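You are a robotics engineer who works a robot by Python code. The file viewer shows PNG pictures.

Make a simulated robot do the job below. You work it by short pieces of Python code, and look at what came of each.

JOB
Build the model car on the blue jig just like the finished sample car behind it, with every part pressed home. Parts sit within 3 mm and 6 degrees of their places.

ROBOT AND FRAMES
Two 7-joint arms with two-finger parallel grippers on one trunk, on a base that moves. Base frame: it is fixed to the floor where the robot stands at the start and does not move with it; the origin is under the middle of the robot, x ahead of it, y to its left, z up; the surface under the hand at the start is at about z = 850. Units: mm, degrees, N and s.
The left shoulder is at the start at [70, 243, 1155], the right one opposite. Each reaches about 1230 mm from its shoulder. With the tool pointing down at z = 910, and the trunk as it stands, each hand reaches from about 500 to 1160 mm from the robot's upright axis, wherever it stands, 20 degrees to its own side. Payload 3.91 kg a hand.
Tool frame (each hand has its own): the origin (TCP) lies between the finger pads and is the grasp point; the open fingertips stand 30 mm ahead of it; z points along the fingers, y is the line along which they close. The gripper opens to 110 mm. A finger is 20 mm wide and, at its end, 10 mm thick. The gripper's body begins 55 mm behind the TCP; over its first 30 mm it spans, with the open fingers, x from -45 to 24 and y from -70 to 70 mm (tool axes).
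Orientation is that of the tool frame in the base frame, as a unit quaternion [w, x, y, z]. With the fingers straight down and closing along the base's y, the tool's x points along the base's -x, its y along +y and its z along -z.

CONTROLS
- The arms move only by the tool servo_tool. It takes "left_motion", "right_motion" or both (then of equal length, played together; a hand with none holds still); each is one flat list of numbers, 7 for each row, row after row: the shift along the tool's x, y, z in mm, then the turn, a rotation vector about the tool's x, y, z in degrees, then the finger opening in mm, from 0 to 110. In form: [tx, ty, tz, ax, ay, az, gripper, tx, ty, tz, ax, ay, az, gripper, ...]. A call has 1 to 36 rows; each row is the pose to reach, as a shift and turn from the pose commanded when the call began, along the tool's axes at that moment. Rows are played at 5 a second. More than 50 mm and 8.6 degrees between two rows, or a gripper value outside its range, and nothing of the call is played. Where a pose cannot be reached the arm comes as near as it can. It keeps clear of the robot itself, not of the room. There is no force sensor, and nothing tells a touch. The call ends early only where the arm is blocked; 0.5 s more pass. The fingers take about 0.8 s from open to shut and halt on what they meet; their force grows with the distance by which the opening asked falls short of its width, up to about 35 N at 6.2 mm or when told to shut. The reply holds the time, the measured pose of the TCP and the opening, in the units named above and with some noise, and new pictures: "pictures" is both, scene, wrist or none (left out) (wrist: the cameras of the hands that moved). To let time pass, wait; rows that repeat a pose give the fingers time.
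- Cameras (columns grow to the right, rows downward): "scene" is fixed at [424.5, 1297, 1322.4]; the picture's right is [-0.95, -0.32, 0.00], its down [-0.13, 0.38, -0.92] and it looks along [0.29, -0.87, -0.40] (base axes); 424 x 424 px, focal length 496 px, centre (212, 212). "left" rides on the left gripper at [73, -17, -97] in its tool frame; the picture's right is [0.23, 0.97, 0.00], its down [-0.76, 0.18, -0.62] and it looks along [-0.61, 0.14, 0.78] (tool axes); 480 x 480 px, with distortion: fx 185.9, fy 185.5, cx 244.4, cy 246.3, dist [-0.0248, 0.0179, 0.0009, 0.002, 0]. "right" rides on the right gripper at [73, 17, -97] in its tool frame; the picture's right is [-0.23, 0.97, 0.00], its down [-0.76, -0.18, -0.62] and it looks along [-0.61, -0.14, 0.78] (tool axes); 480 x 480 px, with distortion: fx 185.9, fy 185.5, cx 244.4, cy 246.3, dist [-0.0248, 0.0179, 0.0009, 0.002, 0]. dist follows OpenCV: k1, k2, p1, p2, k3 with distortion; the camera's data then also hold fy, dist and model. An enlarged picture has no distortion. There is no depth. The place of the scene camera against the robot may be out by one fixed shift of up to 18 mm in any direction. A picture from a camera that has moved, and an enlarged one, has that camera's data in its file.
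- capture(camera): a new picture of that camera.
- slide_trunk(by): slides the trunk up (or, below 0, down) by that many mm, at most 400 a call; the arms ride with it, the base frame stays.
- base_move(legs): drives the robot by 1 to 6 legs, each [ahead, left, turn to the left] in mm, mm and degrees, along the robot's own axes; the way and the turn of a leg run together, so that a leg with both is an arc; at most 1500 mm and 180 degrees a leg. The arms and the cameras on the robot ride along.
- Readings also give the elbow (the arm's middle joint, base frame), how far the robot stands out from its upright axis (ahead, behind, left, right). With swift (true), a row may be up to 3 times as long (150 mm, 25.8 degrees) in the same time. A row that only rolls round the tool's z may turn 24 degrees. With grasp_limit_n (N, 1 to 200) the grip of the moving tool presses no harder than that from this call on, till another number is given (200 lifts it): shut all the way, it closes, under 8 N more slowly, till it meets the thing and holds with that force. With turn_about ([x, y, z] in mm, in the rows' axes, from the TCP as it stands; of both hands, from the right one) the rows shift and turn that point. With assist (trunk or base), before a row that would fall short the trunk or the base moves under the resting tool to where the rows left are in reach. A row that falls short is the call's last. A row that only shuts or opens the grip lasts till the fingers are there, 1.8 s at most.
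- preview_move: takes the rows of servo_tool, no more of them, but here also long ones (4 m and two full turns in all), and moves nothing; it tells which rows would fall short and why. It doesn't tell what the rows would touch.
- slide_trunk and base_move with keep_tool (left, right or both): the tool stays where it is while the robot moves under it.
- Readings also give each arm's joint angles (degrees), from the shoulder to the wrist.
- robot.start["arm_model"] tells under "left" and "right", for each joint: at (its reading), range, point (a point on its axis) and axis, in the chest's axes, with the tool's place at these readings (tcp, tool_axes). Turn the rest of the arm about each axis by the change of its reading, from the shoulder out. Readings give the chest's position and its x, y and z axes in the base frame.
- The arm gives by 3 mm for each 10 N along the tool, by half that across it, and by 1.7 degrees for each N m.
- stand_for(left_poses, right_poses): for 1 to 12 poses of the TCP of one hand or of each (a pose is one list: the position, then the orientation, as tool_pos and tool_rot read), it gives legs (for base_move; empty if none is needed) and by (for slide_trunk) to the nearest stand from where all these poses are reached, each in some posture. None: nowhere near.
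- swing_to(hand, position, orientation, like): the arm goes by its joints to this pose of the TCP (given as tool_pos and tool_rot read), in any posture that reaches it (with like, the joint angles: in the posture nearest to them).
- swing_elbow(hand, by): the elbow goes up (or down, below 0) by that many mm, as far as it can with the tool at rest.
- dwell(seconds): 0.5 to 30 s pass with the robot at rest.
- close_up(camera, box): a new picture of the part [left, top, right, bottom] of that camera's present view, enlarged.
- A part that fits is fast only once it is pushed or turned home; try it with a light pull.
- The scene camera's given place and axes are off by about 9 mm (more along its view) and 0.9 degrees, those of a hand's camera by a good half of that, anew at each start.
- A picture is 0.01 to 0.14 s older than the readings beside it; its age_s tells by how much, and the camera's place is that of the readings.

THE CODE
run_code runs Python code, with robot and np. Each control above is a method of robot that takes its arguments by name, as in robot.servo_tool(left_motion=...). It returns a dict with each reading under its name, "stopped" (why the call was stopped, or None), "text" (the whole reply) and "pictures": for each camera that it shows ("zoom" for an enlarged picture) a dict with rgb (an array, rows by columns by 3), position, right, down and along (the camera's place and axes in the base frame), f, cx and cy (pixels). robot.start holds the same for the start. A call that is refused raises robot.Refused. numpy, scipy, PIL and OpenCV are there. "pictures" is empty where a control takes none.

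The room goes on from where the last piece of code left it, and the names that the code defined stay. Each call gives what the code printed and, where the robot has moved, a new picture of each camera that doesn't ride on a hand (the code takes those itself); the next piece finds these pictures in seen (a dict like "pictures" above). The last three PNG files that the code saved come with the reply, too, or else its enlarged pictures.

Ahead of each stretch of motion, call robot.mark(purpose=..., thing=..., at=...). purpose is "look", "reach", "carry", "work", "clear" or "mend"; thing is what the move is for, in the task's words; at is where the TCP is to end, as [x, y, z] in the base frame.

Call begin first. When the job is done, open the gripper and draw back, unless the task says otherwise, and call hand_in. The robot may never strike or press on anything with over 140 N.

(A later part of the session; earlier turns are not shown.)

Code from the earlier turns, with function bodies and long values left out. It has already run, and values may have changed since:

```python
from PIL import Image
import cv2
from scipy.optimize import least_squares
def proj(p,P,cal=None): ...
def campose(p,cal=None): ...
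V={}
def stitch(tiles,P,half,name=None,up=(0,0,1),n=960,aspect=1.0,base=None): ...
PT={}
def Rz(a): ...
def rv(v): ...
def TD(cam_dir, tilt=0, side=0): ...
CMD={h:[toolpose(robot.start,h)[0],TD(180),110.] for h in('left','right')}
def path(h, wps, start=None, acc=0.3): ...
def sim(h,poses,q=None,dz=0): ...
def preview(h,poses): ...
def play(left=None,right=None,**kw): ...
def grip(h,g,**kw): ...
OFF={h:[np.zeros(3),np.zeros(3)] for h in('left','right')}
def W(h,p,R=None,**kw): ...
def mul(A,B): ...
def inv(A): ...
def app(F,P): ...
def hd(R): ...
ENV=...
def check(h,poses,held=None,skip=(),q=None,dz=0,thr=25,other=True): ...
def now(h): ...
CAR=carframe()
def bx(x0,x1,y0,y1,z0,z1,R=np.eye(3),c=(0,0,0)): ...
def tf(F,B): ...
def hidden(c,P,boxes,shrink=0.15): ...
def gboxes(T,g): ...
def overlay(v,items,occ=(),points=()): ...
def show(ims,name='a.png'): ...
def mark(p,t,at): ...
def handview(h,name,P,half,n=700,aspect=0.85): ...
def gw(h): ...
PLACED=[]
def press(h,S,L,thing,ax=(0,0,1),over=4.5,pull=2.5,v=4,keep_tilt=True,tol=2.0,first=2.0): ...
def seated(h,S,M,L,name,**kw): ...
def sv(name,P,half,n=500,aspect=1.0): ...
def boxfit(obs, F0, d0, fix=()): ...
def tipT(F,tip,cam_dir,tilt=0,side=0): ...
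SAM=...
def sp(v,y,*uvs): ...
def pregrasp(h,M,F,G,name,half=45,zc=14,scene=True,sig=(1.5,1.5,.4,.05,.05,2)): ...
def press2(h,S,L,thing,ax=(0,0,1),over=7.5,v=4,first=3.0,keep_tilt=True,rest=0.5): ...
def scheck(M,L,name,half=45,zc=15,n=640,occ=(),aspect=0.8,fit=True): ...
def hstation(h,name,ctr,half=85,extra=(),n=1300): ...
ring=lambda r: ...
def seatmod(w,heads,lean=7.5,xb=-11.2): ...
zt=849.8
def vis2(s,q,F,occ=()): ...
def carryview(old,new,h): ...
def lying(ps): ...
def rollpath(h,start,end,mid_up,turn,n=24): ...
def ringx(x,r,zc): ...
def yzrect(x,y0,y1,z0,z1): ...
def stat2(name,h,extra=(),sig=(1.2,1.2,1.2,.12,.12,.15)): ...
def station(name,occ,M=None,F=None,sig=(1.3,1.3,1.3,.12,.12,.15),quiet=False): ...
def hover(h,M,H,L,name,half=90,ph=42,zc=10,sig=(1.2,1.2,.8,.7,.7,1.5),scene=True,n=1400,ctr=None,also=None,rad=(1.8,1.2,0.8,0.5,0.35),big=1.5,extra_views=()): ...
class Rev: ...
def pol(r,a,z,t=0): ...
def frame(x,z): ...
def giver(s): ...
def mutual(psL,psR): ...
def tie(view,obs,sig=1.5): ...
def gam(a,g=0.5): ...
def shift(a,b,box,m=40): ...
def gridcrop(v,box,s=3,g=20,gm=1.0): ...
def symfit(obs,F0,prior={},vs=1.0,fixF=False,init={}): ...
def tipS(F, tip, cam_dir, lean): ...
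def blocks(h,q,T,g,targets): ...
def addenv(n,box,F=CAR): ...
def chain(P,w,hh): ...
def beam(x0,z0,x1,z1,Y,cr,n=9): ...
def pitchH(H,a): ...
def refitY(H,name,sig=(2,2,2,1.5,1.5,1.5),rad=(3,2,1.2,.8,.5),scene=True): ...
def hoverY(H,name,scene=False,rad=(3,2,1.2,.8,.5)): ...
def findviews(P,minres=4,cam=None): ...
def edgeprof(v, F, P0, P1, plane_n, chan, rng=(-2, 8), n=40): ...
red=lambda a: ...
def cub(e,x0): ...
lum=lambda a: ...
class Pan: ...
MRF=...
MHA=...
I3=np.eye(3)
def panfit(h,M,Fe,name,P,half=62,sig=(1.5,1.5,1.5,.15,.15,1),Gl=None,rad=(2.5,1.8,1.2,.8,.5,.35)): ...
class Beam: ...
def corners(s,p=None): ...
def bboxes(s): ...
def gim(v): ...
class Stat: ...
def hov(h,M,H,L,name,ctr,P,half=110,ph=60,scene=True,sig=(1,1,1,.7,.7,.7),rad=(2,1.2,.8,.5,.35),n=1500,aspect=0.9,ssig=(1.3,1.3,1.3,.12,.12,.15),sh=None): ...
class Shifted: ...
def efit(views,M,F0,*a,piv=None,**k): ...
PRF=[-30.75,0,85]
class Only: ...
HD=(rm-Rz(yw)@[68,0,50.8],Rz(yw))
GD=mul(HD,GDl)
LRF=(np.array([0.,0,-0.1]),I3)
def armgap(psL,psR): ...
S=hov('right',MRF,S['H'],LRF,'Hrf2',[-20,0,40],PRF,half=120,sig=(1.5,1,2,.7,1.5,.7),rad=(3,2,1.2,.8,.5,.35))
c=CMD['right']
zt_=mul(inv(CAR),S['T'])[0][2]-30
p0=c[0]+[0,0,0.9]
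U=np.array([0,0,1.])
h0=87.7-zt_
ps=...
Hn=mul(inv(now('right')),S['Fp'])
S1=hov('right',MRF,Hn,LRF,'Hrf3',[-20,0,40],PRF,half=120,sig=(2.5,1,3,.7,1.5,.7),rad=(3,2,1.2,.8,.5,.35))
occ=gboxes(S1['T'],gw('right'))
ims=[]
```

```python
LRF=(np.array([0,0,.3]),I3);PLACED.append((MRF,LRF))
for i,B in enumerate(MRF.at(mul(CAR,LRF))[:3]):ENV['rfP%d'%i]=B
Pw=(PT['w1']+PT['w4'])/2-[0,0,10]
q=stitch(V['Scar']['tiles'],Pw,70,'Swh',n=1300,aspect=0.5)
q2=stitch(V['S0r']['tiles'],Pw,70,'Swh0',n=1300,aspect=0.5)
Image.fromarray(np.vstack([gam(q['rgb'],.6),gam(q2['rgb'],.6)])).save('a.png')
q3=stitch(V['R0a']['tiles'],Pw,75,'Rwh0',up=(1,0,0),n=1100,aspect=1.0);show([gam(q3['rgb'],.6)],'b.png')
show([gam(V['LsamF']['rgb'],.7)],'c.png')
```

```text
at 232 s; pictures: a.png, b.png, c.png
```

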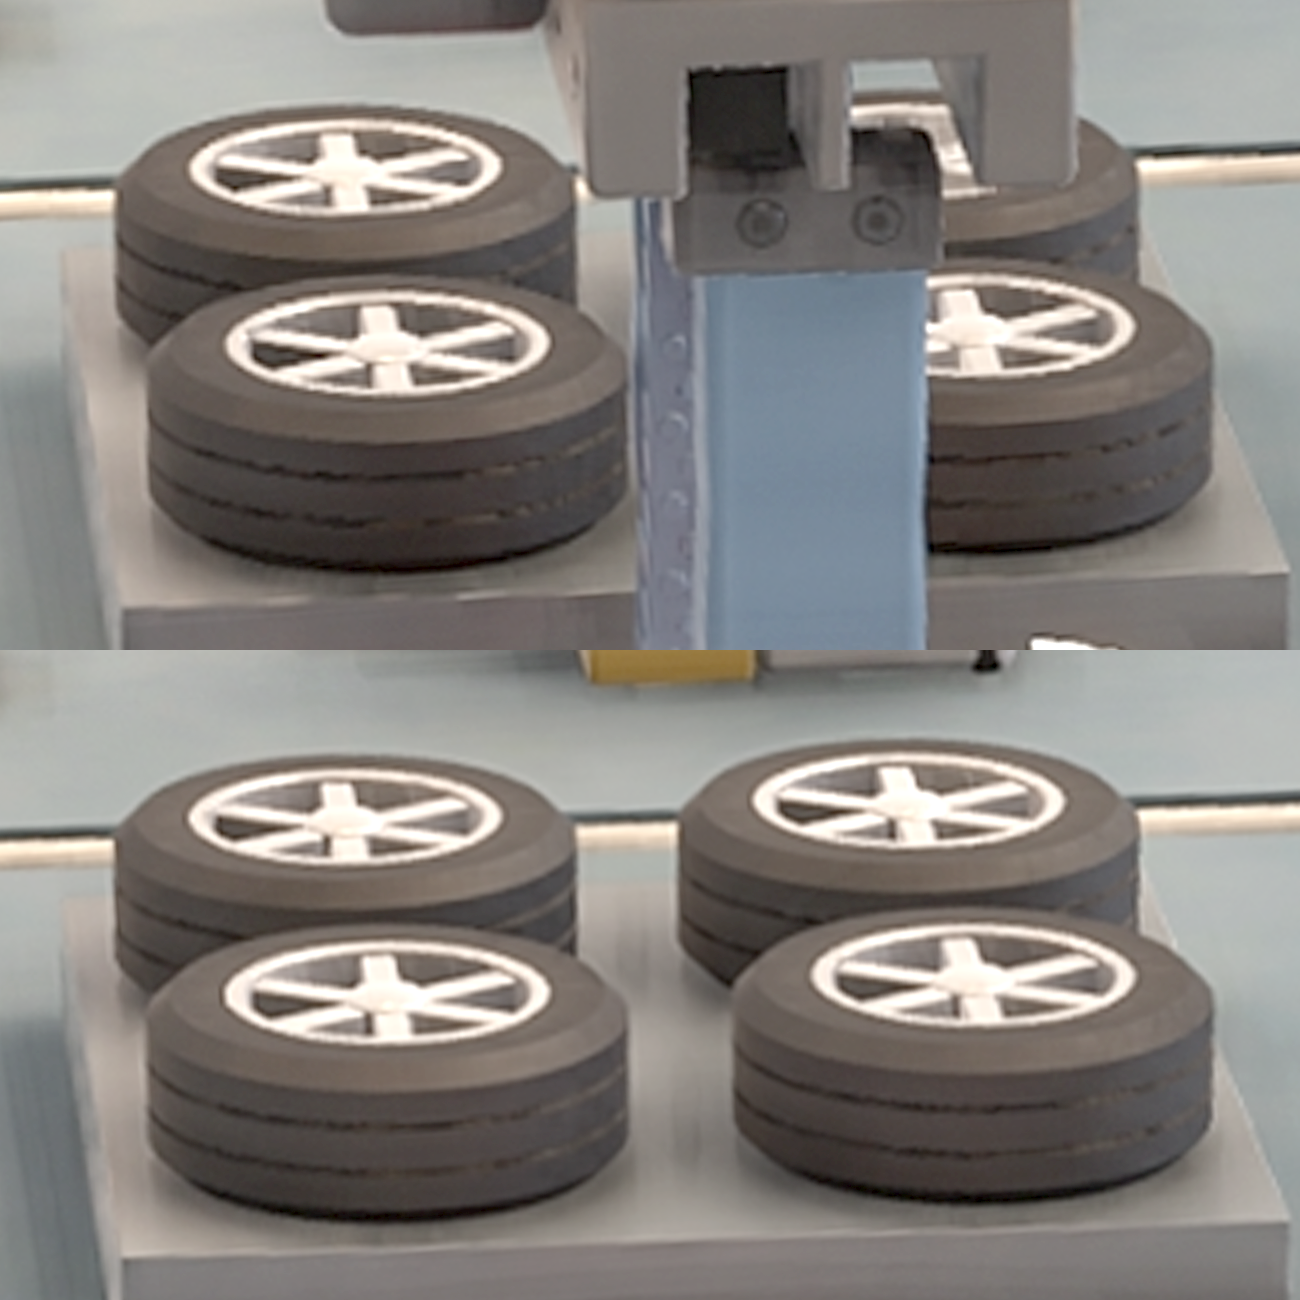

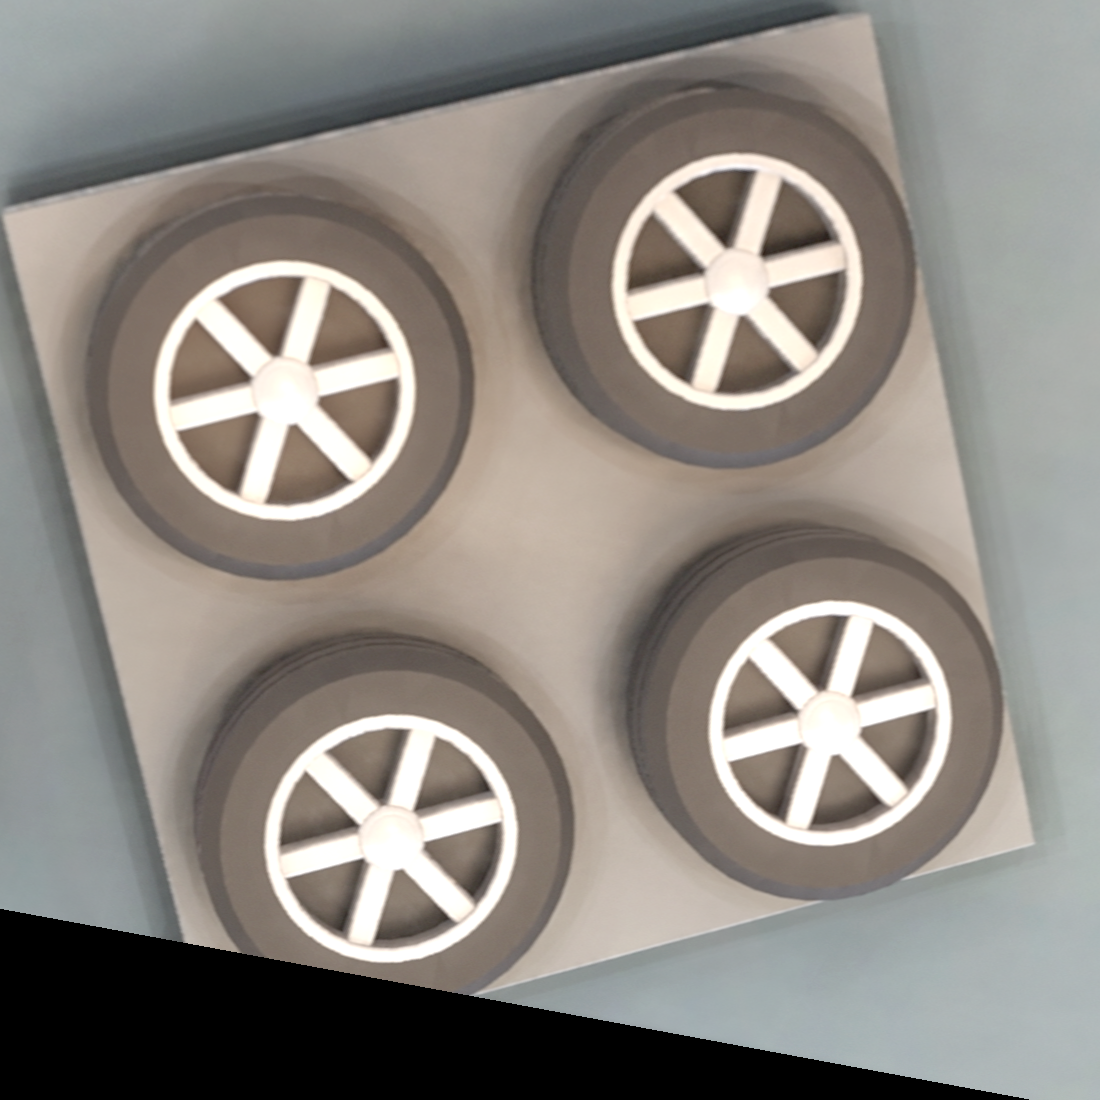

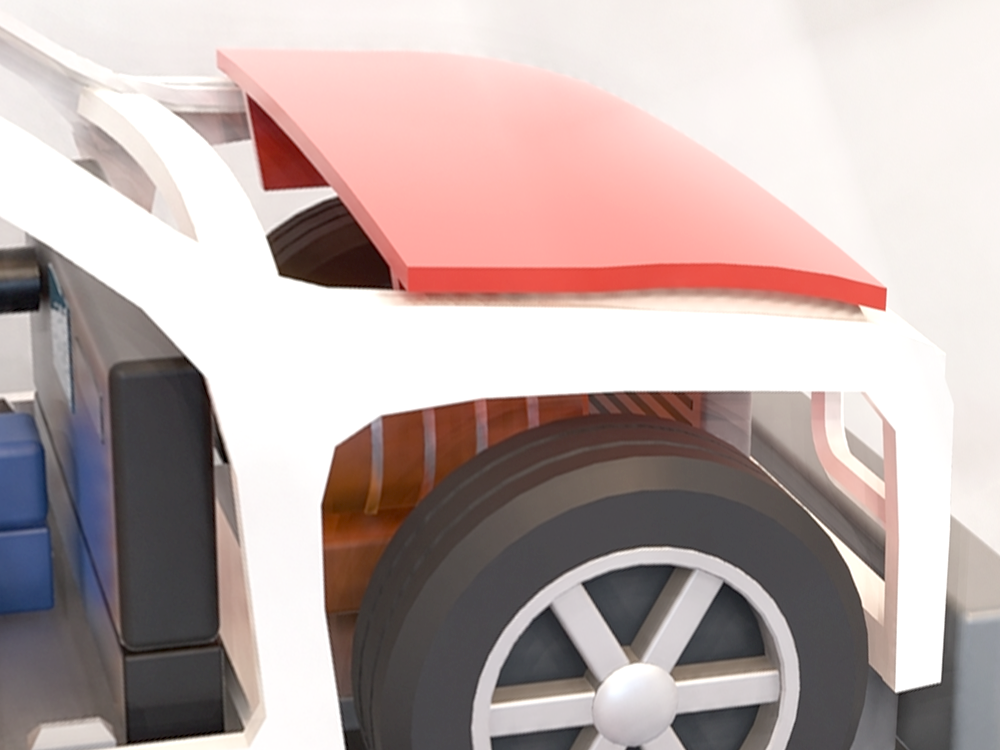

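```python
class Wheel:
    # origin at the centre of the outer face, z outward, x along a spoke
    def __init__(s,R=25.3,t=19.3,cr=2.7,cz=2.3,ro=17.2,ri=15.3,peg=None,zr=0.0):
        s.R,s.t,s.cr,s.cz,s.ro,s.ri,s.peg,s.zr=R,t,cr,cz,ro,ri,peg,zr
        s.boxes=[bx(-R*k,R*k,-R*m,R*m,-t,0) for k,m in((.97,.35),(.35,.97),(.84,.6),(.6,.84))]
    def at(s,F):return [tf(F,B) for B in s.boxes]
    def vis(s,q,F,occ=()):
        occ=q.get('occ',occ);c,_=campose(q);cl=app(inv(F),c);a=np.linspace(0,2*np.pi,150,endpoint=False);er=np.c_[np.cos(a),np.sin(a),0*a];et=np.c_[-np.sin(a),np.cos(a),0*a];ez=np.array([0,0,1.])
        prof=[(0,0),(s.R-s.cr,0),(s.R,-s.cz),(s.R,-s.t+s.cz),(s.R-s.cr,-s.t),(0,-s.t)];P=[];D=[]
        for i in range(1,5):
            r,z=prof[i];p=er*r+ez*z;f=[]
            for (r0,z0),(r1,z1) in((prof[i-1],prof[i]),(prof[i],prof[i+1])):
                n=er*(z0-z1)+ez*(r1-r0);f.append(((cl-p)*n).sum(1)>0)
            k=f[0]!=f[1];P.append(p[k]);D.append(et[k])
        rho=np.hypot(cl[0],cl[1]);a0=np.arctan2(cl[1],cl[0])
        if rho>s.R*1.1:
            zs=np.arange(-s.t+s.cz+.5,-s.cz,.8)
            for g in(1,-1):
                b=a0+g*np.arccos(s.R/rho);P.append(np.c_[np.full(len(zs),s.R*np.cos(b)),np.full(len(zs),s.R*np.sin(b)),zs]);D.append(np.tile(ez,(len(zs),1)))
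        if cl[2]>0.25*rho:
            P.append(er*s.ro+ez*s.zr);D.append(et)
            if cl[2]>1.2*rho:
              for b in np.arange(6)*np.pi/3:
                u=np.array([np.cos(b),np.sin(b),0]);v=np.array([-u[1],u[0],0]);rs=np.arange(6.5,14,1.2)
                for g in(1,-1):
                    if g*(cl@v)<0.12*cl[2]:P.append(rs[:,None]*u+g*1.7*v+ez*s.zr);D.append(np.tile(u,(len(rs),1)))
        s.P=np.vstack(P);s.D=np.vstack(D);Pw=app(F,s.P);uv=proj(q,Pw);H_,W_=q['rgb'].shape[:2]
        return (uv[:,0]>8)&(uv[:,0]<W_-8)&(uv[:,1]>8)&(uv[:,1]<H_-8)&~hidden(c,Pw,occ,0)
MW=Wheel()
WH={k:(np.array([*PT[k][:2],881.6]),Rz(-77.4)) for k in('w1','w2','w3','w4')}
for k in WH:
    oc=[B for j in WH if j!=k for B in MW.at(WH[j])]
    WH[k]=efit(['Swh0','Rwh0'],MW,WH[k],oc,sig=(2,2,2,.05,.05,3),axes=CAR[1])
    print(k,WH[k][0],hd(WH[k][1]))
a=gam(overlay('Swh0',[(MW,F) for F in WH.values()]),.6);b=gam(overlay('Rwh0',[(MW,F) for F in WH.values()]),.6);show([a],'a.png');show([b],'b.png')
RN=np.array([[1,0,0],[0,0,-1],[0,1,0.]]);RFa=np.array([[1,0,0],[0,0,1],[0,-1,0.]])
Fs=[]
for X_ in(89.2,-94):
    F=efit(['Lsam','R0b'] if X_>0 else ['Lsam','SsamR'],MW,mul(SAM,(np.array([X_,-57,5.2]),RN)),[],sig=(2,2,2,.1,3,.1),axes=SAM[1]);print(mul(inv(SAM),F)[0]);Fs.append((MW,F))
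show([gam(overlay('Lsam',Fs),.7)],'c.png')
```

```text
efit d [ 0.54 -0.23  0.2  -0.   -0.01  0.01] sd [0.07 0.06 0.08 0.05 0.05 0.62] n [258, 341] med [0.06, 0.07]
w1 [ 635.31 -115.9   881.8 ] -77.38992097820142
efit d [ 0.48 -0.87  0.27 -0.   -0.01 -0.02] sd [0.08 0.07 0.08 0.05 0.05 0.89] n [254, 384] med [0.06, 0.13]
w2 [ 574.8  -129.44  881.87] -77.41719763577218
efit d [-0.09 -0.34  0.26 -0.   -0.01  0.07] sd [0.07 0.06 0.08 0.05 0.05 0.58] n [262, 372] med [0.1, 0.13]
w3 [621.75 -55.29 881.86] -77.33459259652815
efit d [ 0.05 -0.51  0.3   0.   -0.01  0.01] sd [0.07 0.07 0.08 0.05 0.05 0.67] n [260, 315] med [0.1, 0.13]
w4 [561.27 -68.87 881.9 ] -77.39344793461918
efit d [ 0.54  0.77 -0.14  0.01 -0.22  0.02] sd [0.06 0.1  0.09 0.1  0.79 0.1 ] n [269, 280] med [0.17, 0.19]
[ 89.74 -56.23   5.06]
efit d [0.27 0.1  0.74 0.03 0.21 0.02] sd [0.08 0.07 0.11 0.1  0.86 0.09] n [274, 60] med [0.24, 0.13]
[-93.73 -56.9    5.94]
at 232 s; pictures: a.png, b.png, c.png
```

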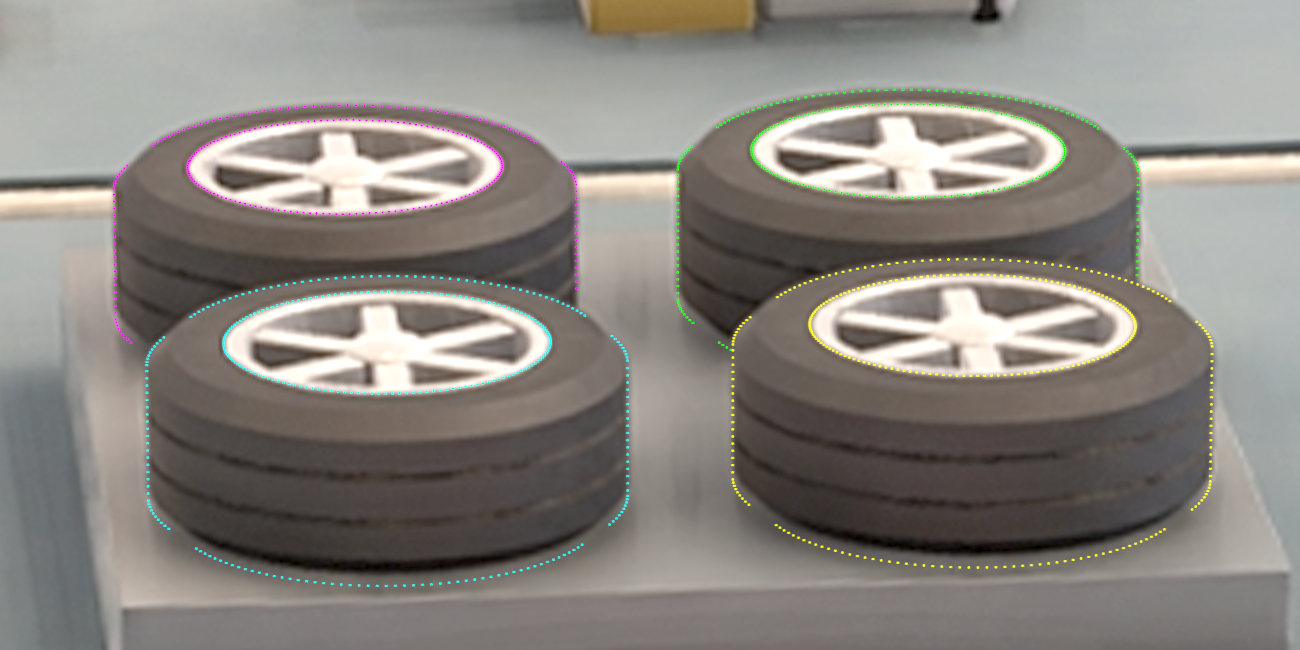

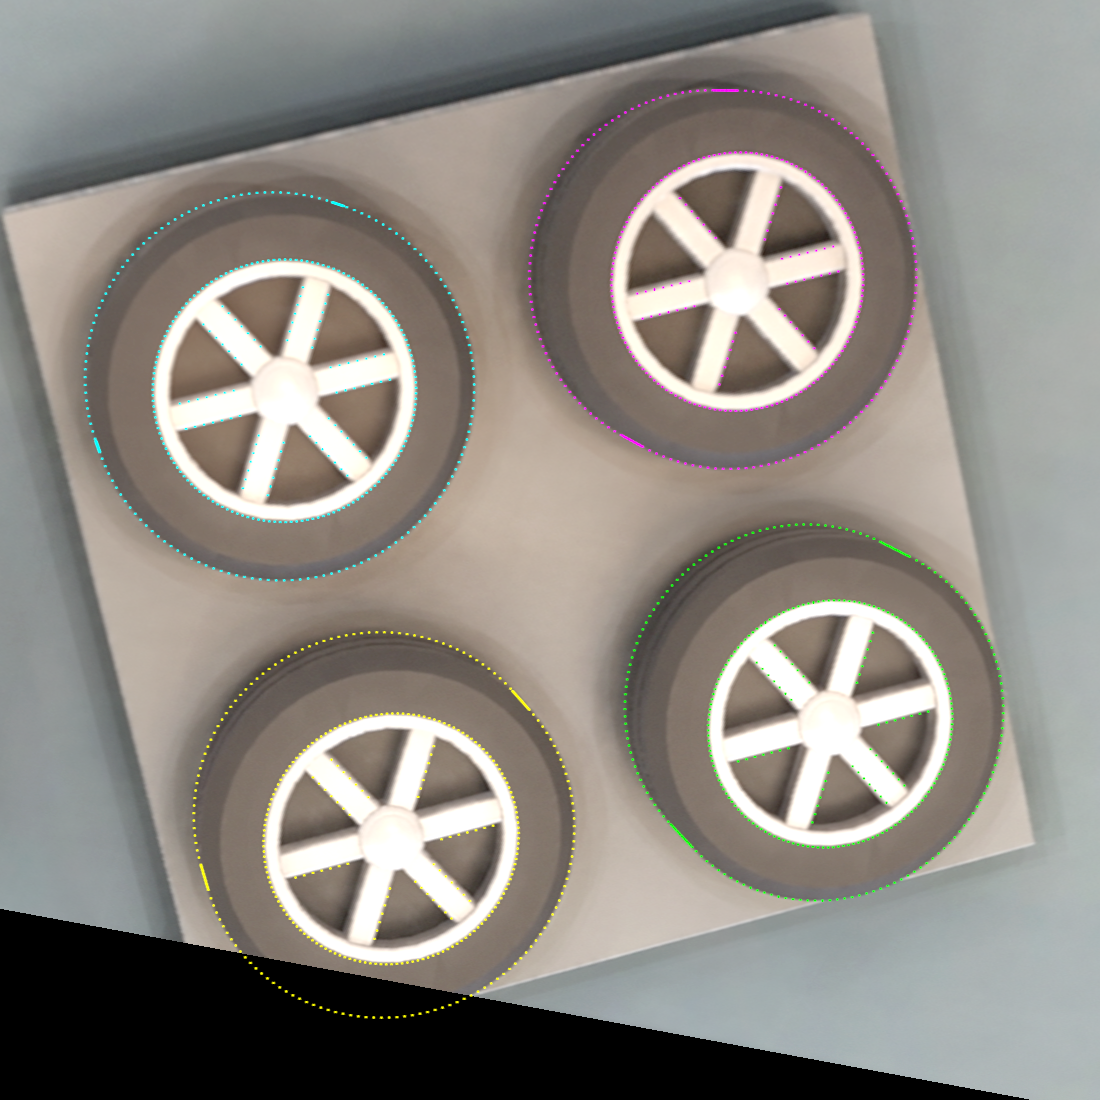

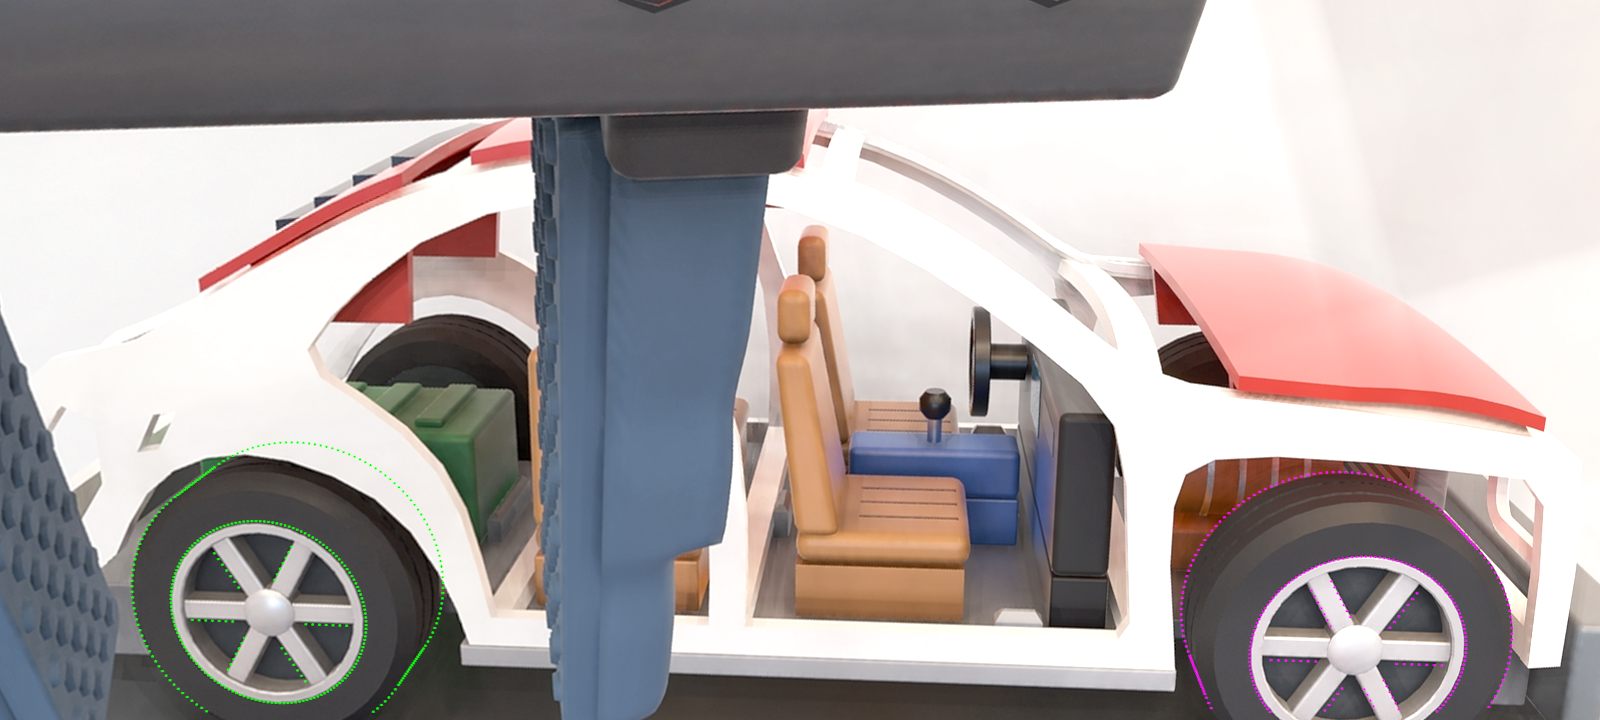

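```python
MW=Wheel(t=17.3)
def wgrasp(al,d=7.0,dy=0):
    R=TD(-90,-al);corner=np.array([0,dy,-d]);tip=corner+10*R[:,0];return (tip-30*R[:,2],R)
RFar=RN.copy();RFar=Rz(180)@RN
LW={'NF':(np.array([89.2,-56.3,5.2]),RN),'NR':(np.array([-94,-56.3,5.2]),RN),'FF':(np.array([89.2,56.3,5.2]),RFar),'FR':(np.array([-94,56.3,5.2]),RFar)}
g=wgrasp(45);print(g[0],g[1][:,2],g[1][:,0])
c=CMD['right'];top=(c[0]+[0,0,60],c[1],60)
def tryp(h,poses,start=None,dz=0):
    ps=path(h,[dict(p=p,R=R) for p,R in poses],start=start or CMD[h]);Sx=sim(h,ps,dz=dz);return ps,np.round(Sx[-1][0]),round(max(e for _,e in Sx),1)
for al in(45,55):
  for k in(2,3,4,5,0):
    G=mul((WH['w4'][0],Rz(-77.4+60*k)),wgrasp(al))
    ps,q,e=tryp('right',[top[:2],(G[0]+[0,0,60],G[1]),G]);print(al,'pick k',k,q,e,len(ps),preview('right',ps)[:150])
  for n,L in LW.items():
    G=mul(mul(CAR,L),wgrasp(al));mid=(G[0]+[0,0,120],CAR[1]@TD(-90 if n[0]=='N' else 1))
    ps,q,e=tryp('right',[top[:2],mid,(G[0]+[0,0,60],G[1]),G]);print(al,'place',n,np.round(G[0]),q,e,len(ps),preview('right',ps)[:400])
```

```text
[-0.   14.14 21.28] [ 0.   -0.71 -0.71] [ 0.   -0.71  0.71]
45 pick k 2 [ 137.  -16. -147.  136. -104.   58. -172.] 126.4 23 right hand would fall short: row 16, 17, 18, 19, 20, 21, 22, 23 (row 16: joint 7 at its end (1 is at the shoulder); short by 16.0 mm and 6.0 degrees; 
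45 pick k 3 [ 150.  -23. -147.  144. -150.   46. -172.] 120.0 30 right hand would fall short: row 17, 18, 19, 20, 21, 22, 23, 24, 25, 26, 27, 28, 29, 30 (row 17: joint 7 at its end (1 is at the shoulder); short by 1
45 pick k 4 [  60.   58.  -72.  136. -109.   50.    2.] 0.2 23 every row is in reach
45 pick k 5 [ 66.  48. -74. 117. -64.  77. -70.] 0.2 18 every row is in reach
45 pick k 0 [  75.   33.  -85.  107.  -61.  111. -111.] 0.3 17 every row is in reach
45 place NF [488. 223. 921.] [  95.    1. -106.  127. -136.   95.  -62.] 0.3 17 every row is in reach
45 place NR [448. 402. 921.] [ 101.  -20. -106.  109. -127.   90.  -58.] 0.2 16 every row is in reach
45 place FF [640. 257. 921.] [  43.   -9.  -39.   94.  -26.  115. -172.] 441.9 30 right hand would fall short: row 13, 14, 15, 16, 17, 18, 19, 20, 21, 22, 23, 24, 25, 26, 27, 28, 29, 30 (row 13: joint 7 at its end (1 is at the shoulder); short by 6.0 mm and 4.0 degrees; another posture of the arm reaches the last pose; with assist the robot looks for a place from which the rows are in reach)
45 place FR [600. 436. 921.] [  44.  -23.  -45.   86.  -50.  115. -172.] 459.4 30 right hand would fall short: row 13, 14, 15, 16, 17, 18, 19, 20, 21, 22, 23, 24, 25, 26, 27, 28, 29, 30 (row 13: joint 7 at its end (1 is at the shoulder); short by 4.0 mm and 3.0 degrees; the last pose is in reach with the trunk moved by 100.0 mm; with assist the robot looks for a place from which the rows are in reach)
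55 pick k 2 [ 136.  -20. -147.  134. -100.   66. -172.] 104.5 23 right hand would fall short: row 16, 17, 18, 19, 20, 21, 22, 23 (row 16: joint 6, 7 at its end (1 is at the shoulder); short by 6.0 mm and 2.0 degrees
55 pick k 3 [ 103.   35. -128.  144. -164.   81.  116.] 33.4 30 right hand would fall short: row 22, 23, 24, 25, 26, 27, 28, 29, 30 (row 22: joint 4 at its end (1 is at the shoulder); short by 10.0 mm and 4.0 degre
55 pick k 4 [  52.   61.  -68.  136. -108.   39.   -3.] 0.3 23 every row is in reach
55 pick k 5 [ 61.  48. -71. 114. -56.  77. -75.] 0.3 18 every row is in reach
55 pick k 0 [  75.   31.  -87.  103.  -53.  114. -111.] 0.2 17 every row is in reach
55 place NF [491. 223. 925.] [  94.    3. -101.  125. -126.   91.  -68.] 0.3 15 every row is in reach
55 place NR [451. 402. 925.] [  98.  -17. -102.  107. -119.   87.  -64.] 0.2 14 every row is in reach
55 place FF [637. 256. 925.] [  50.   -6.  -45.   98.  -34.  115. -172.] 469.4 30 right hand would fall short: row 13, 14, 15, 16, 17, 18, 19, 20, 21, 22, 23, 24, 25, 26, 27, 28, 29, 30 (row 13: joint 7 at its end (1 is at the shoulder); short by 4.0 mm and 2.0 degrees; another posture of the arm reaches the last pose; with assist the robot looks for a place from which the rows are in reach)
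55 place FR [597. 435. 925.] [  54.  -23.  -50.   85.  -55.  115. -172.] 485.0 30 right hand would fall short: row 14, 15, 16, 17, 18, 19, 20, 21, 22, 23, 24, 25, 26, 27, 28, 29, 30 (row 14: joint 7 at its end (1 is at the shoulder); short by 10.0 mm and 10.0 degrees; the last pose is in reach with the trunk moved by 150.0 mm; with assist the robot looks for a place from which the rows are in reach)
at 232 s; pictures: scene
```

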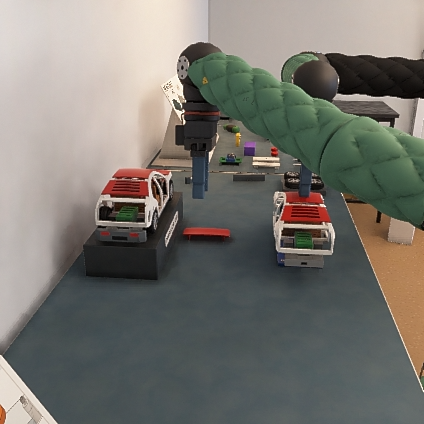

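```python
def swt(R,h):
    z=R[:,2];ax=np.cross([0,0,-1.],z);s=np.linalg.norm(ax);a=np.degrees(np.arctan2(s,-z[2]));lean=ax/s*a if s>1e-9 else np.zeros(3)
    Rv_=rv(-lean)@R;hh=hd(Rv_);lo=-77 if h=='right' else -72
    return lean,(hh-lo)%360+lo
def path2(h,wps,start=None,acc=0.3):
    # like path, but turns are split into lean and heading, the heading never crossing the wrist's dead zone; rolls go at up to 8 deg a row together with the lean
    p0,R0,g0=start or CMD[h];out=[];prev=(p0,R0,g0)
    for w in wps:
        R1=w.get('R',prev[1]);p1=np.array(w.get('p',prev[0]),float);g1=w.get('g',prev[2]);l0,h0=swt(prev[1],h);l1,h1=swt(R1,h)
        n=int(np.ceil(max(abs(h1-h0),np.linalg.norm(l1-l0))/25+1e-9)) or 1
        for k in range(1,n+1):
            u=k/n;d=dict(w,p=prev[0]+(p1-prev[0])*u,R=rv(l0+(l1-l0)*u)@TD(h0+(h1-h0)*u),g=prev[2]+(g1-prev[2])*u)
            if k<n:d['r']=0.01
            out.append(d)
        prev=(p1,R1,g1)
    return path(h,out,start=(p0,R0,g0),acc=acc)
def tryp(h,poses,dz=0):
    ps=path2(h,[dict(p=p,R=R) for p,R in poses]);Sx=sim(h,ps,dz=dz);return ps,np.round(Sx[-1][0]),round(max(e for _,e in Sx),1)
import re
for al in(45,55,62):
  for n in('FF','FR'):
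    for be in(0,30,60):
      L=LW[n];G=mul(mul(CAR,(L[0],rv([0,be,0])@L[1])),wgrasp(al))
      ps,q,e=tryp('right',[top[:2],([700,100,1050],TD(90)),(G[0]+[20,0,60],G[1]),G]);t=preview('right',ps);print(al,n,be,np.round(G[1][:,2],2),q,e,len(ps),t[:60],t[t.find('('):][:200] if '(' in t else '')
  for k in(2,3,4):
    G=mul((WH['w4'][0],Rz(-77.4+60*k)),wgrasp(al))
    ps,q,e=tryp('right',[top[:2],(G[0]+[0,0,60],G[1]),G]);print(al,'pick k',k,q,e,len(ps),preview('right',ps)[:150])
```

```text
45 FF 0 [-0.69 -0.15 -0.71] [ 87.  -2. -97.  73. -51. 103.  65.] 0.3 32 right hand would fall short: row 30, 31, 32 (row 30: joint 7 (row 30: joint 7 at its end (1 is at the shoulder); short by 8.0 mm and 113.0 degrees; another posture of the arm reaches the last pose; with assist the robot looks for a place from which the rows are
45 FF 30 [-0.77  0.19 -0.61] [ 79.   5. -88.  78. -48.  92.  47.] 0.3 31 every row is in reach 
45 FF 60 [-0.82  0.44 -0.35] [ 70.   9. -80.  79. -42.  85.  27.] 0.3 31 every row is in reach 
45 FR 0 [-0.69 -0.15 -0.71] [ 85. -22. -95.  51. -52. 106.  65.] 0.2 32 right hand would fall short: row 27, 28, 29, 30, 31, 32 (row (row 27: the arm would meet the other arm; short by 13.0 mm and 3.0 degrees; the last pose is in reach with the trunk moved by 100.0 mm; with assist the robot looks for a place from which the rows are
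45 FR 30 [-0.77  0.19 -0.61] [ 78. -13. -87.  61. -50.  91.  49.] 0.3 32 every row is in reach 
45 FR 60 [-0.82  0.44 -0.35] [ 69.  -9. -79.  65. -46.  82.  28.] 0.3 32 every row is in reach 
45 pick k 2 [  96.   23. -111.  132. -117.  114.  155.] 0.3 38 right hand would fall short: row 26, 27, 28, 29, 30, 31, 32, 33, 34, 35, 36 (row 26: joint 6, 7 at its end (1 is at the shoulder); short by 3.0 mm and
45 pick k 3 [  61.   45.  -79.  144. -155.   92.   78.] 13.2 30 right hand would fall short: row 26, 27, 28, 29, 30 (row 26: joint 4 at its end (1 is at the shoulder); short by 19.0 mm and 7.0 degrees; the last pos
45 pick k 4 [  59.   58.  -72.  136. -109.   50.    2.] 0.2 23 every row is in reach
55 FF 0 [-0.56 -0.13 -0.82] [ 88.  -0. -96.  78. -58.  98.  67.] 0.3 31 right hand would fall short: row 29, 30, 31 (row 29: joint 7 (row 29: joint 7 at its end (1 is at the shoulder); short by 9.0 mm and 113.0 degrees; another posture of the arm reaches the last pose; with assist the robot looks for a place from which the rows are
55 FF 30 [-0.65  0.27 -0.71] [ 80.   8. -87.  84. -56.  84.  51.] 0.3 31 every row is in reach 
55 FF 60 [-0.71  0.57 -0.41] [ 69.  13. -78.  86. -48.  76.  30.] 0.3 31 every row is in reach 
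55 FR 0 [-0.56 -0.13 -0.82] [ 87. -20. -95.  58. -59. 100.  67.] 0.3 32 right hand would fall short: row 27, 28, 29, 30, 31, 32 (row (row 27: the arm would meet the other arm; short by 13.0 mm and 3.0 degrees; the last pose is in reach with the trunk moved by 150.0 mm; with assist the robot looks for a place from which the rows are
55 FR 30 [-0.65  0.27 -0.71] [ 79. -10. -86.  69. -58.  83.  54.] 0.2 31 every row is in reach 
55 FR 60 [-0.71  0.57 -0.41] [ 68.  -5. -78.  73. -53.  72.  33.] 0.3 32 every row is in reach 
55 pick k 2 [ 103.   15. -121.  131. -115.  114.  163.] 0.2 38 right hand would fall short: row 26, 27, 28, 29, 30, 31, 32, 33, 34, 35, 36 (row 26: joint 6, 7 at its end (1 is at the shoulder); short by 4.0 mm and
55 pick k 3 [ 103.   35. -128.  144. -164.   81.  116.] 32.7 31 right hand would fall short: row 25, 26, 27, 28, 29, 30, 31 (row 25: joint 4 at its end (1 is at the shoulder); short by 20.0 mm and 8.0 degrees; the 
55 pick k 4 [  52.   61.  -68.  136. -108.   39.   -3.] 0.3 24 every row is in reach
62 FF 0 [-0.46 -0.1  -0.88] [ 89.   1. -95.  82. -64.  95.  69.] 0.3 31 right hand would fall short: row 29, 30, 31 (row 29: joint 7 (row 29: joint 7 at its end (1 is at the shoulder); short by 8.0 mm and 113.0 degrees; another posture of the arm reaches the last pose; with assist the robot looks for a place from which the rows are
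62 FF 30 [-0.55  0.33 -0.76] [ 80.  10. -86.  88. -61.  80.  54.] 0.3 30 every row is in reach 
62 FF 60 [-0.63  0.64 -0.44] [ 68.  15. -77.  90. -53.  69.  34.] 0.3 31 every row is in reach 
62 FR 0 [-0.46 -0.1  -0.88] [ 88. -19. -94.  63. -64.  96.  69.] 0.3 32 right hand would fall short: row 27, 28, 29, 30, 31, 32 (row (row 27: the arm would meet the other arm; short by 10.0 mm and 2.0 degrees; the last pose is in reach with the trunk moved by 150.0 mm; with assist the robot looks for a place from which the rows are
62 FR 30 [-0.55  0.33 -0.76] [ 79.  -8. -86.  74. -64.  78.  58.] 0.2 31 every row is in reach 
62 FR 60 [-0.63  0.64 -0.44] [ 67.  -2. -78.  79. -58.  65.  38.] 0.2 32 every row is in reach 
62 pick k 2 [ 107.    9. -127.  130. -113.  114.  168.] 0.2 38 right hand would fall short: row 26, 27, 28, 29, 30, 31, 32, 33, 34, 35, 36 (row 26: joint 6, 7 at its end (1 is at the shoulder); short by 4.0 mm and
62 pick k 3 [ 120.   12. -147.  144. -164.   82.  145.] 41.4 31 right hand would fall short: row 24, 25, 26, 27, 28, 29, 30, 31 (row 24: joint 4 at its end (1 is at the shoulder); short by 18.0 mm and 8.0 degrees; 
62 pick k 4 [  48.   62.  -66.  135. -106.   31.   -8.] 0.2 24 every row is in reach
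at 232 s; pictures: scene
```

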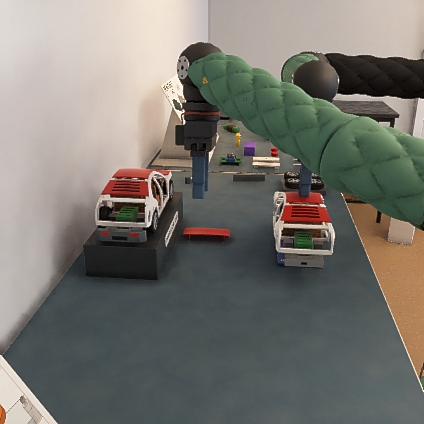

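```python
ENV['tray']=(ENV['tray'][0]*[1,1,0]+[0,0,856],ENV['tray'][1],np.array([63,63.5,6.2]))
GWl=wgrasp(45)
def wheelF(k,kk):return (WH[k][0],Rz(-77.4+60*kk))
FW=wheelF('w4',5);GW=mul(FW,GWl)
c=CMD['right']
psR=path2('right',[dict(p=c[0]+[0,0,14],v=10,r=4),dict(p=c[0]+[0,-15,55],g=20,r=30),dict(p=[570,100,1030],g=50,R=rv(0.5*swt(GW[1],'right')[0])@TD(160),r=70),W('right',GW[0]-70*GW[1][:,2]+[0,0,15],GW[1],g=58,r=30),W('right',GW[0]-26*GW[1][:,2],GW[1],g=58,v=22)])
qR=check('right',psR,thr=10,other=False)
cl=CMD['left']
psL=[tuple(cl)]*6+path('left',[W('left',GD[0]-95*GD[1][:,2]+[-5,25,0],GD[1],g=64,r=45),W('left',GD[0]-26*GD[1][:,2],GD[1],g=64,v=25)])
check('left',psL,thr=30,other=False);print(armgap(psL,psR));print(preview('right',psR))
```

```text
right 19 rows; ik err 0.2 q end [ 67.  49. -73. 116. -62.  79. -70.] {'fing-rfP0': (1.4, 0), 'fing-rfP1': (1.2, 0), 'fing-rfP2': (1.3, 0)}
left 16 rows; ik err 0.3 q end [  77.   52.  -78.  104.   78. -101.   64.] {'fing-table': (28.4, 15), 'fing-hood': (13.9, 15)}
[69, 73, 77, 82, 93, 122, 159, 187, 203, 208, 212, 228, 258, 289, 308, 317, 318, 313, 310]
every row is in reach
at 232 s; pictures: scene
```

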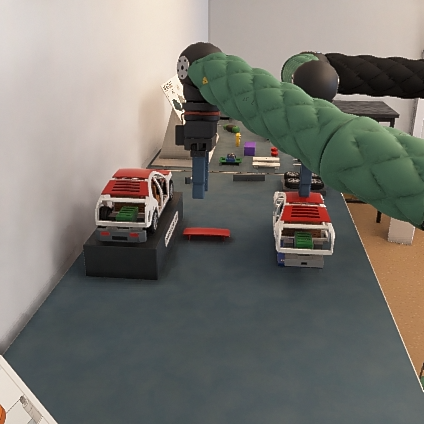

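```python
mark('reach','hood (left hand); first wheel (right hand)',GD[0])
play(left=psL,right=psR)
handview('left','Ghd',app(HD,[92,0,48]),72,n=1100,aspect=1.0)
sv('Ghds',app(HD,[92,0,48]),68,n=1100,aspect=0.5)
handview('right','Gw4',FW[0]-[0,0,5],62,n=1000,aspect=1.0)
show([V['Ghd']['rgb']],'a.png');show([V['Ghds']['rgb']],'b.png');show([gam(V['Gw4']['rgb'],.7)],'c.png')
```

```text
left t 235.9 pos [758.7 317.6 915.1] d [-0.78 -1.82  1.21] drot [ 0.01 -0.04 -0.11] grip 64.3 q [76.3, 53.2, -77.1, 105.7, 78.3, -101.7, 64.5] elb [414.9, 653.5, 1082.0]
right t 235.9 pos [582.7 -94.4 922. ] d [-2.08 -3.59  1.94] drot [0.06 0.04 0.04] grip 57.8 q [66.9, 49.3, -72.7, 117.6, -62.2, 78.7, -69.6] elb [424.0, -629.6, 1018.6]
at 236 s; pictures: scene, a.png, b.png, c.png
```

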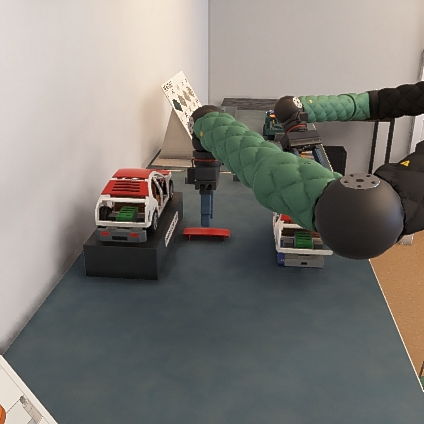

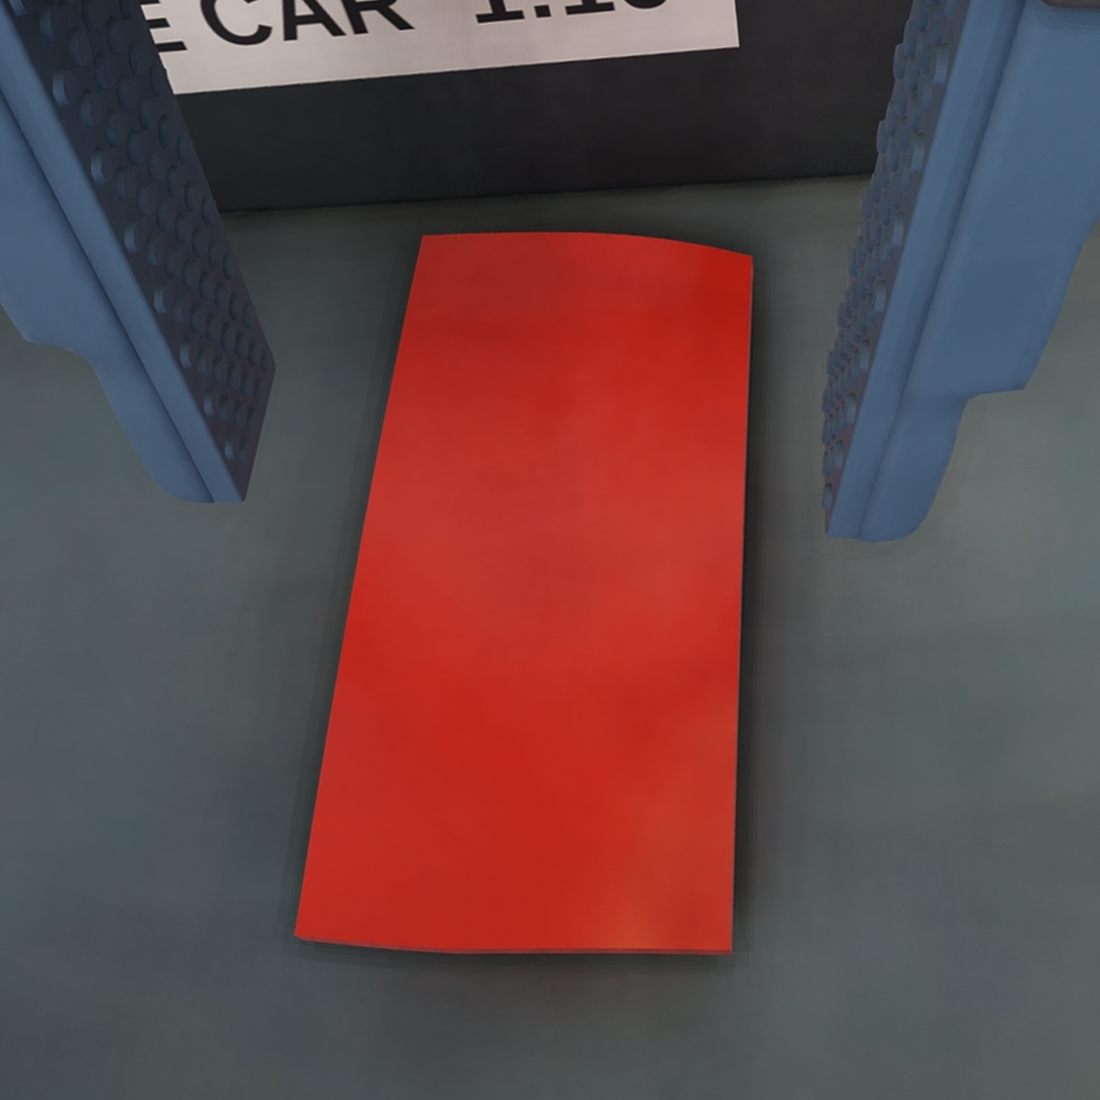

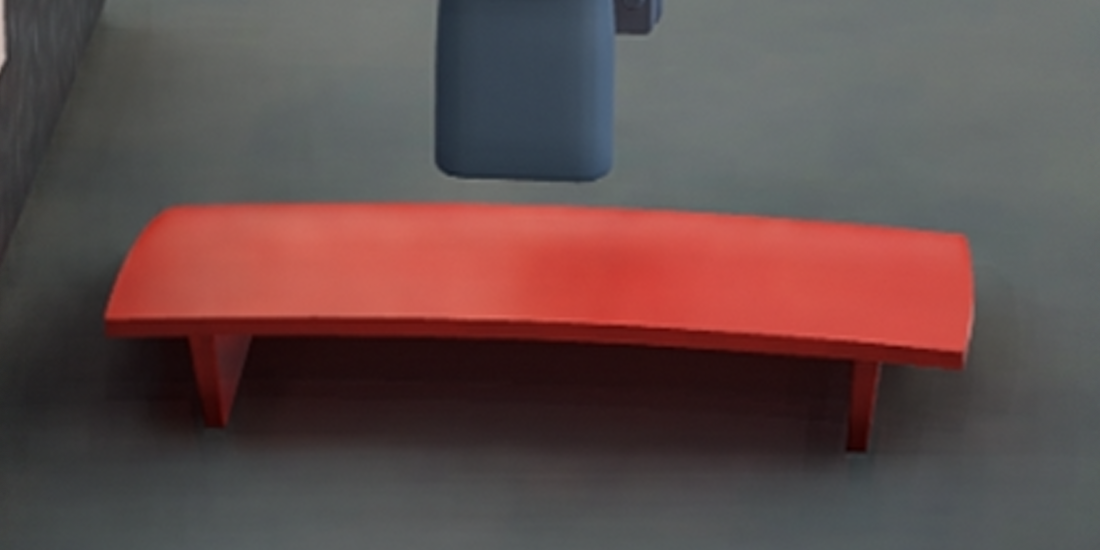

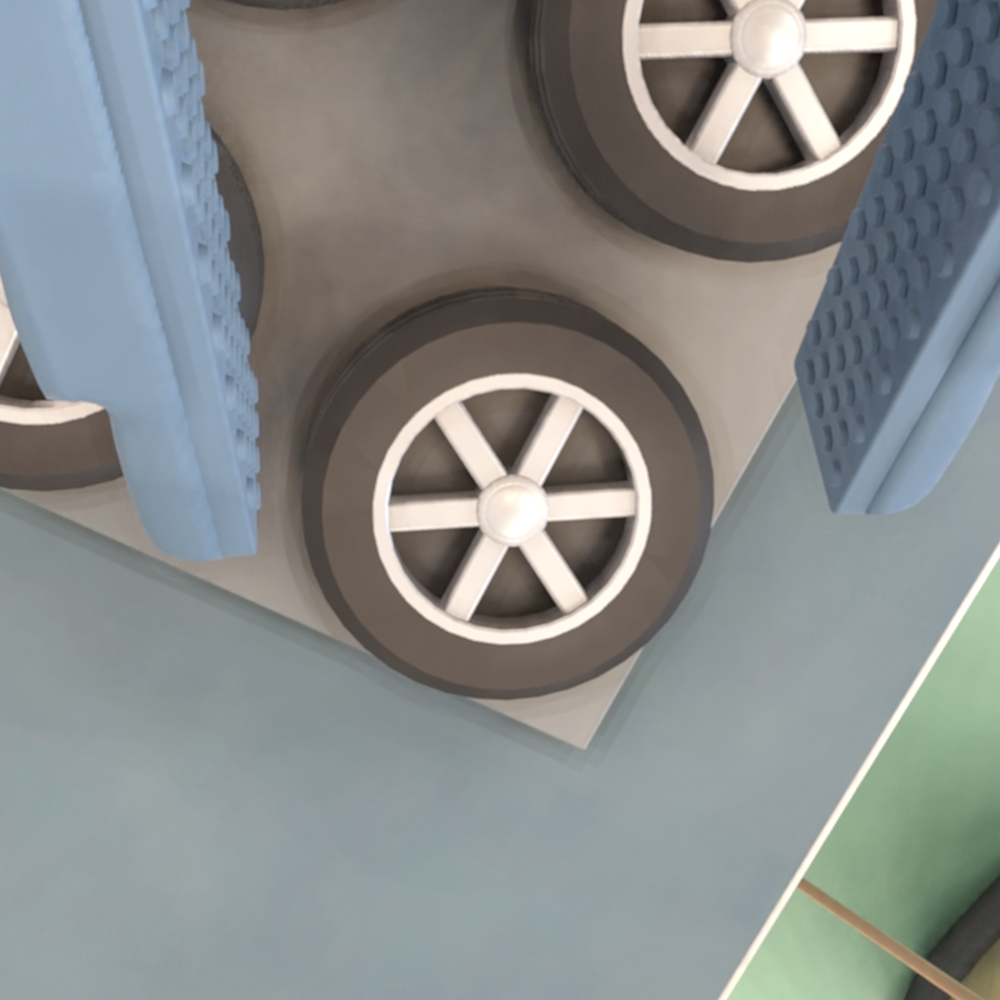

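```python
ob=[('r',1,'Ghd',(422,236)),('f',1,'Ghd',(753,256)),('r',-1,'Ghd',(295,934)),('f',-1,'Ghd',(732,949.5)),('r',1,'Ghds',(105,320)),('r',-1,'Ghds',(964,353)),
('r',1,'R0b',(311,646)),('f',1,'R0b',(413,615)),('r',-1,'R0b',(345,894)),('f',-1,'R0b',(456,853)),
('rb',1,'Ghds',(105,337)),('rb',-1,'Ghds',(963,368)),('fo',1,'Ghds',(207,427)),('fo',-1,'Ghds',(866,451))]
HD2,PD,DD=symfit(ob,HD,prior={'r':{0:68},'rb':{0:68},'fo':{2:zt-HD[0][2]}})
Fq=(HD2[0]+DD['Ghd'],HD2[1]);q=V['Ghd'];im=cv2.GaussianBlur(red(q['rgb'].astype(np.float32)),(0,0),.8)
def ycross(x,y0,y1):
    pr=im[y0:y1,x];g=np.abs(np.gradient(pr));i=g.argmax();w=g[max(i-1,0):i+2];return y0+(np.arange(max(i-1,0),i+2)*w).sum()/w.sum()+.5
far=np.array([(x+.5,ycross(x,215,275)) for x in range(428,750,4)]);near=np.array([(x+.5,ycross(x,920,970)) for x in range(302,728,4)])
us=np.linspace(0.04,0.96,12);o=[]
for u in us:
    P0=PD['r']*(1-u)+PD['f']*u
    def res(d):
        a=proj(q,app(Fq,P0+[0,d[1],d[0]]));b=proj(q,app(Fq,(P0+[0,d[1],d[0]-2.35])*[1,-1,1]))
        return [a[1]-np.interp(a[0],*far.T),b[1]-np.interp(b[0],*near.T)]
    o.append(least_squares(res,[0,0]).x)
o=np.array(o);print(np.round(o.T,2))
```

```text
pose [734.05 416.05 814.48] yaw -76.33 {'Ghd': array([ 0.14, -0.04,  0.88]), 'Ghds': array([-0.33,  0.06, -0.29]), 'R0b': array([ 0.19, -0.02, -0.29])}
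f [116.91  49.91  44.17] [0.2 0.  0.5 0.2]
fo [72.16 40.45 35.32] [0.1 0.1]
r [68.   52.24 51.06] [0.2 0.  0.  0.1 0.5 0.2]
rb [68.   52.23 48.91] [0.1 0.1]
[[0.02 0.27 0.55 0.74 0.98 1.42 1.69 1.93 1.86 1.6  1.16 0.44]
 [0.21 0.58 0.86 1.08 1.22 1.17 1.09 1.   0.84 0.64 0.41 0.21]]
at 236 s; pictures: none, as the robot has not moved
```

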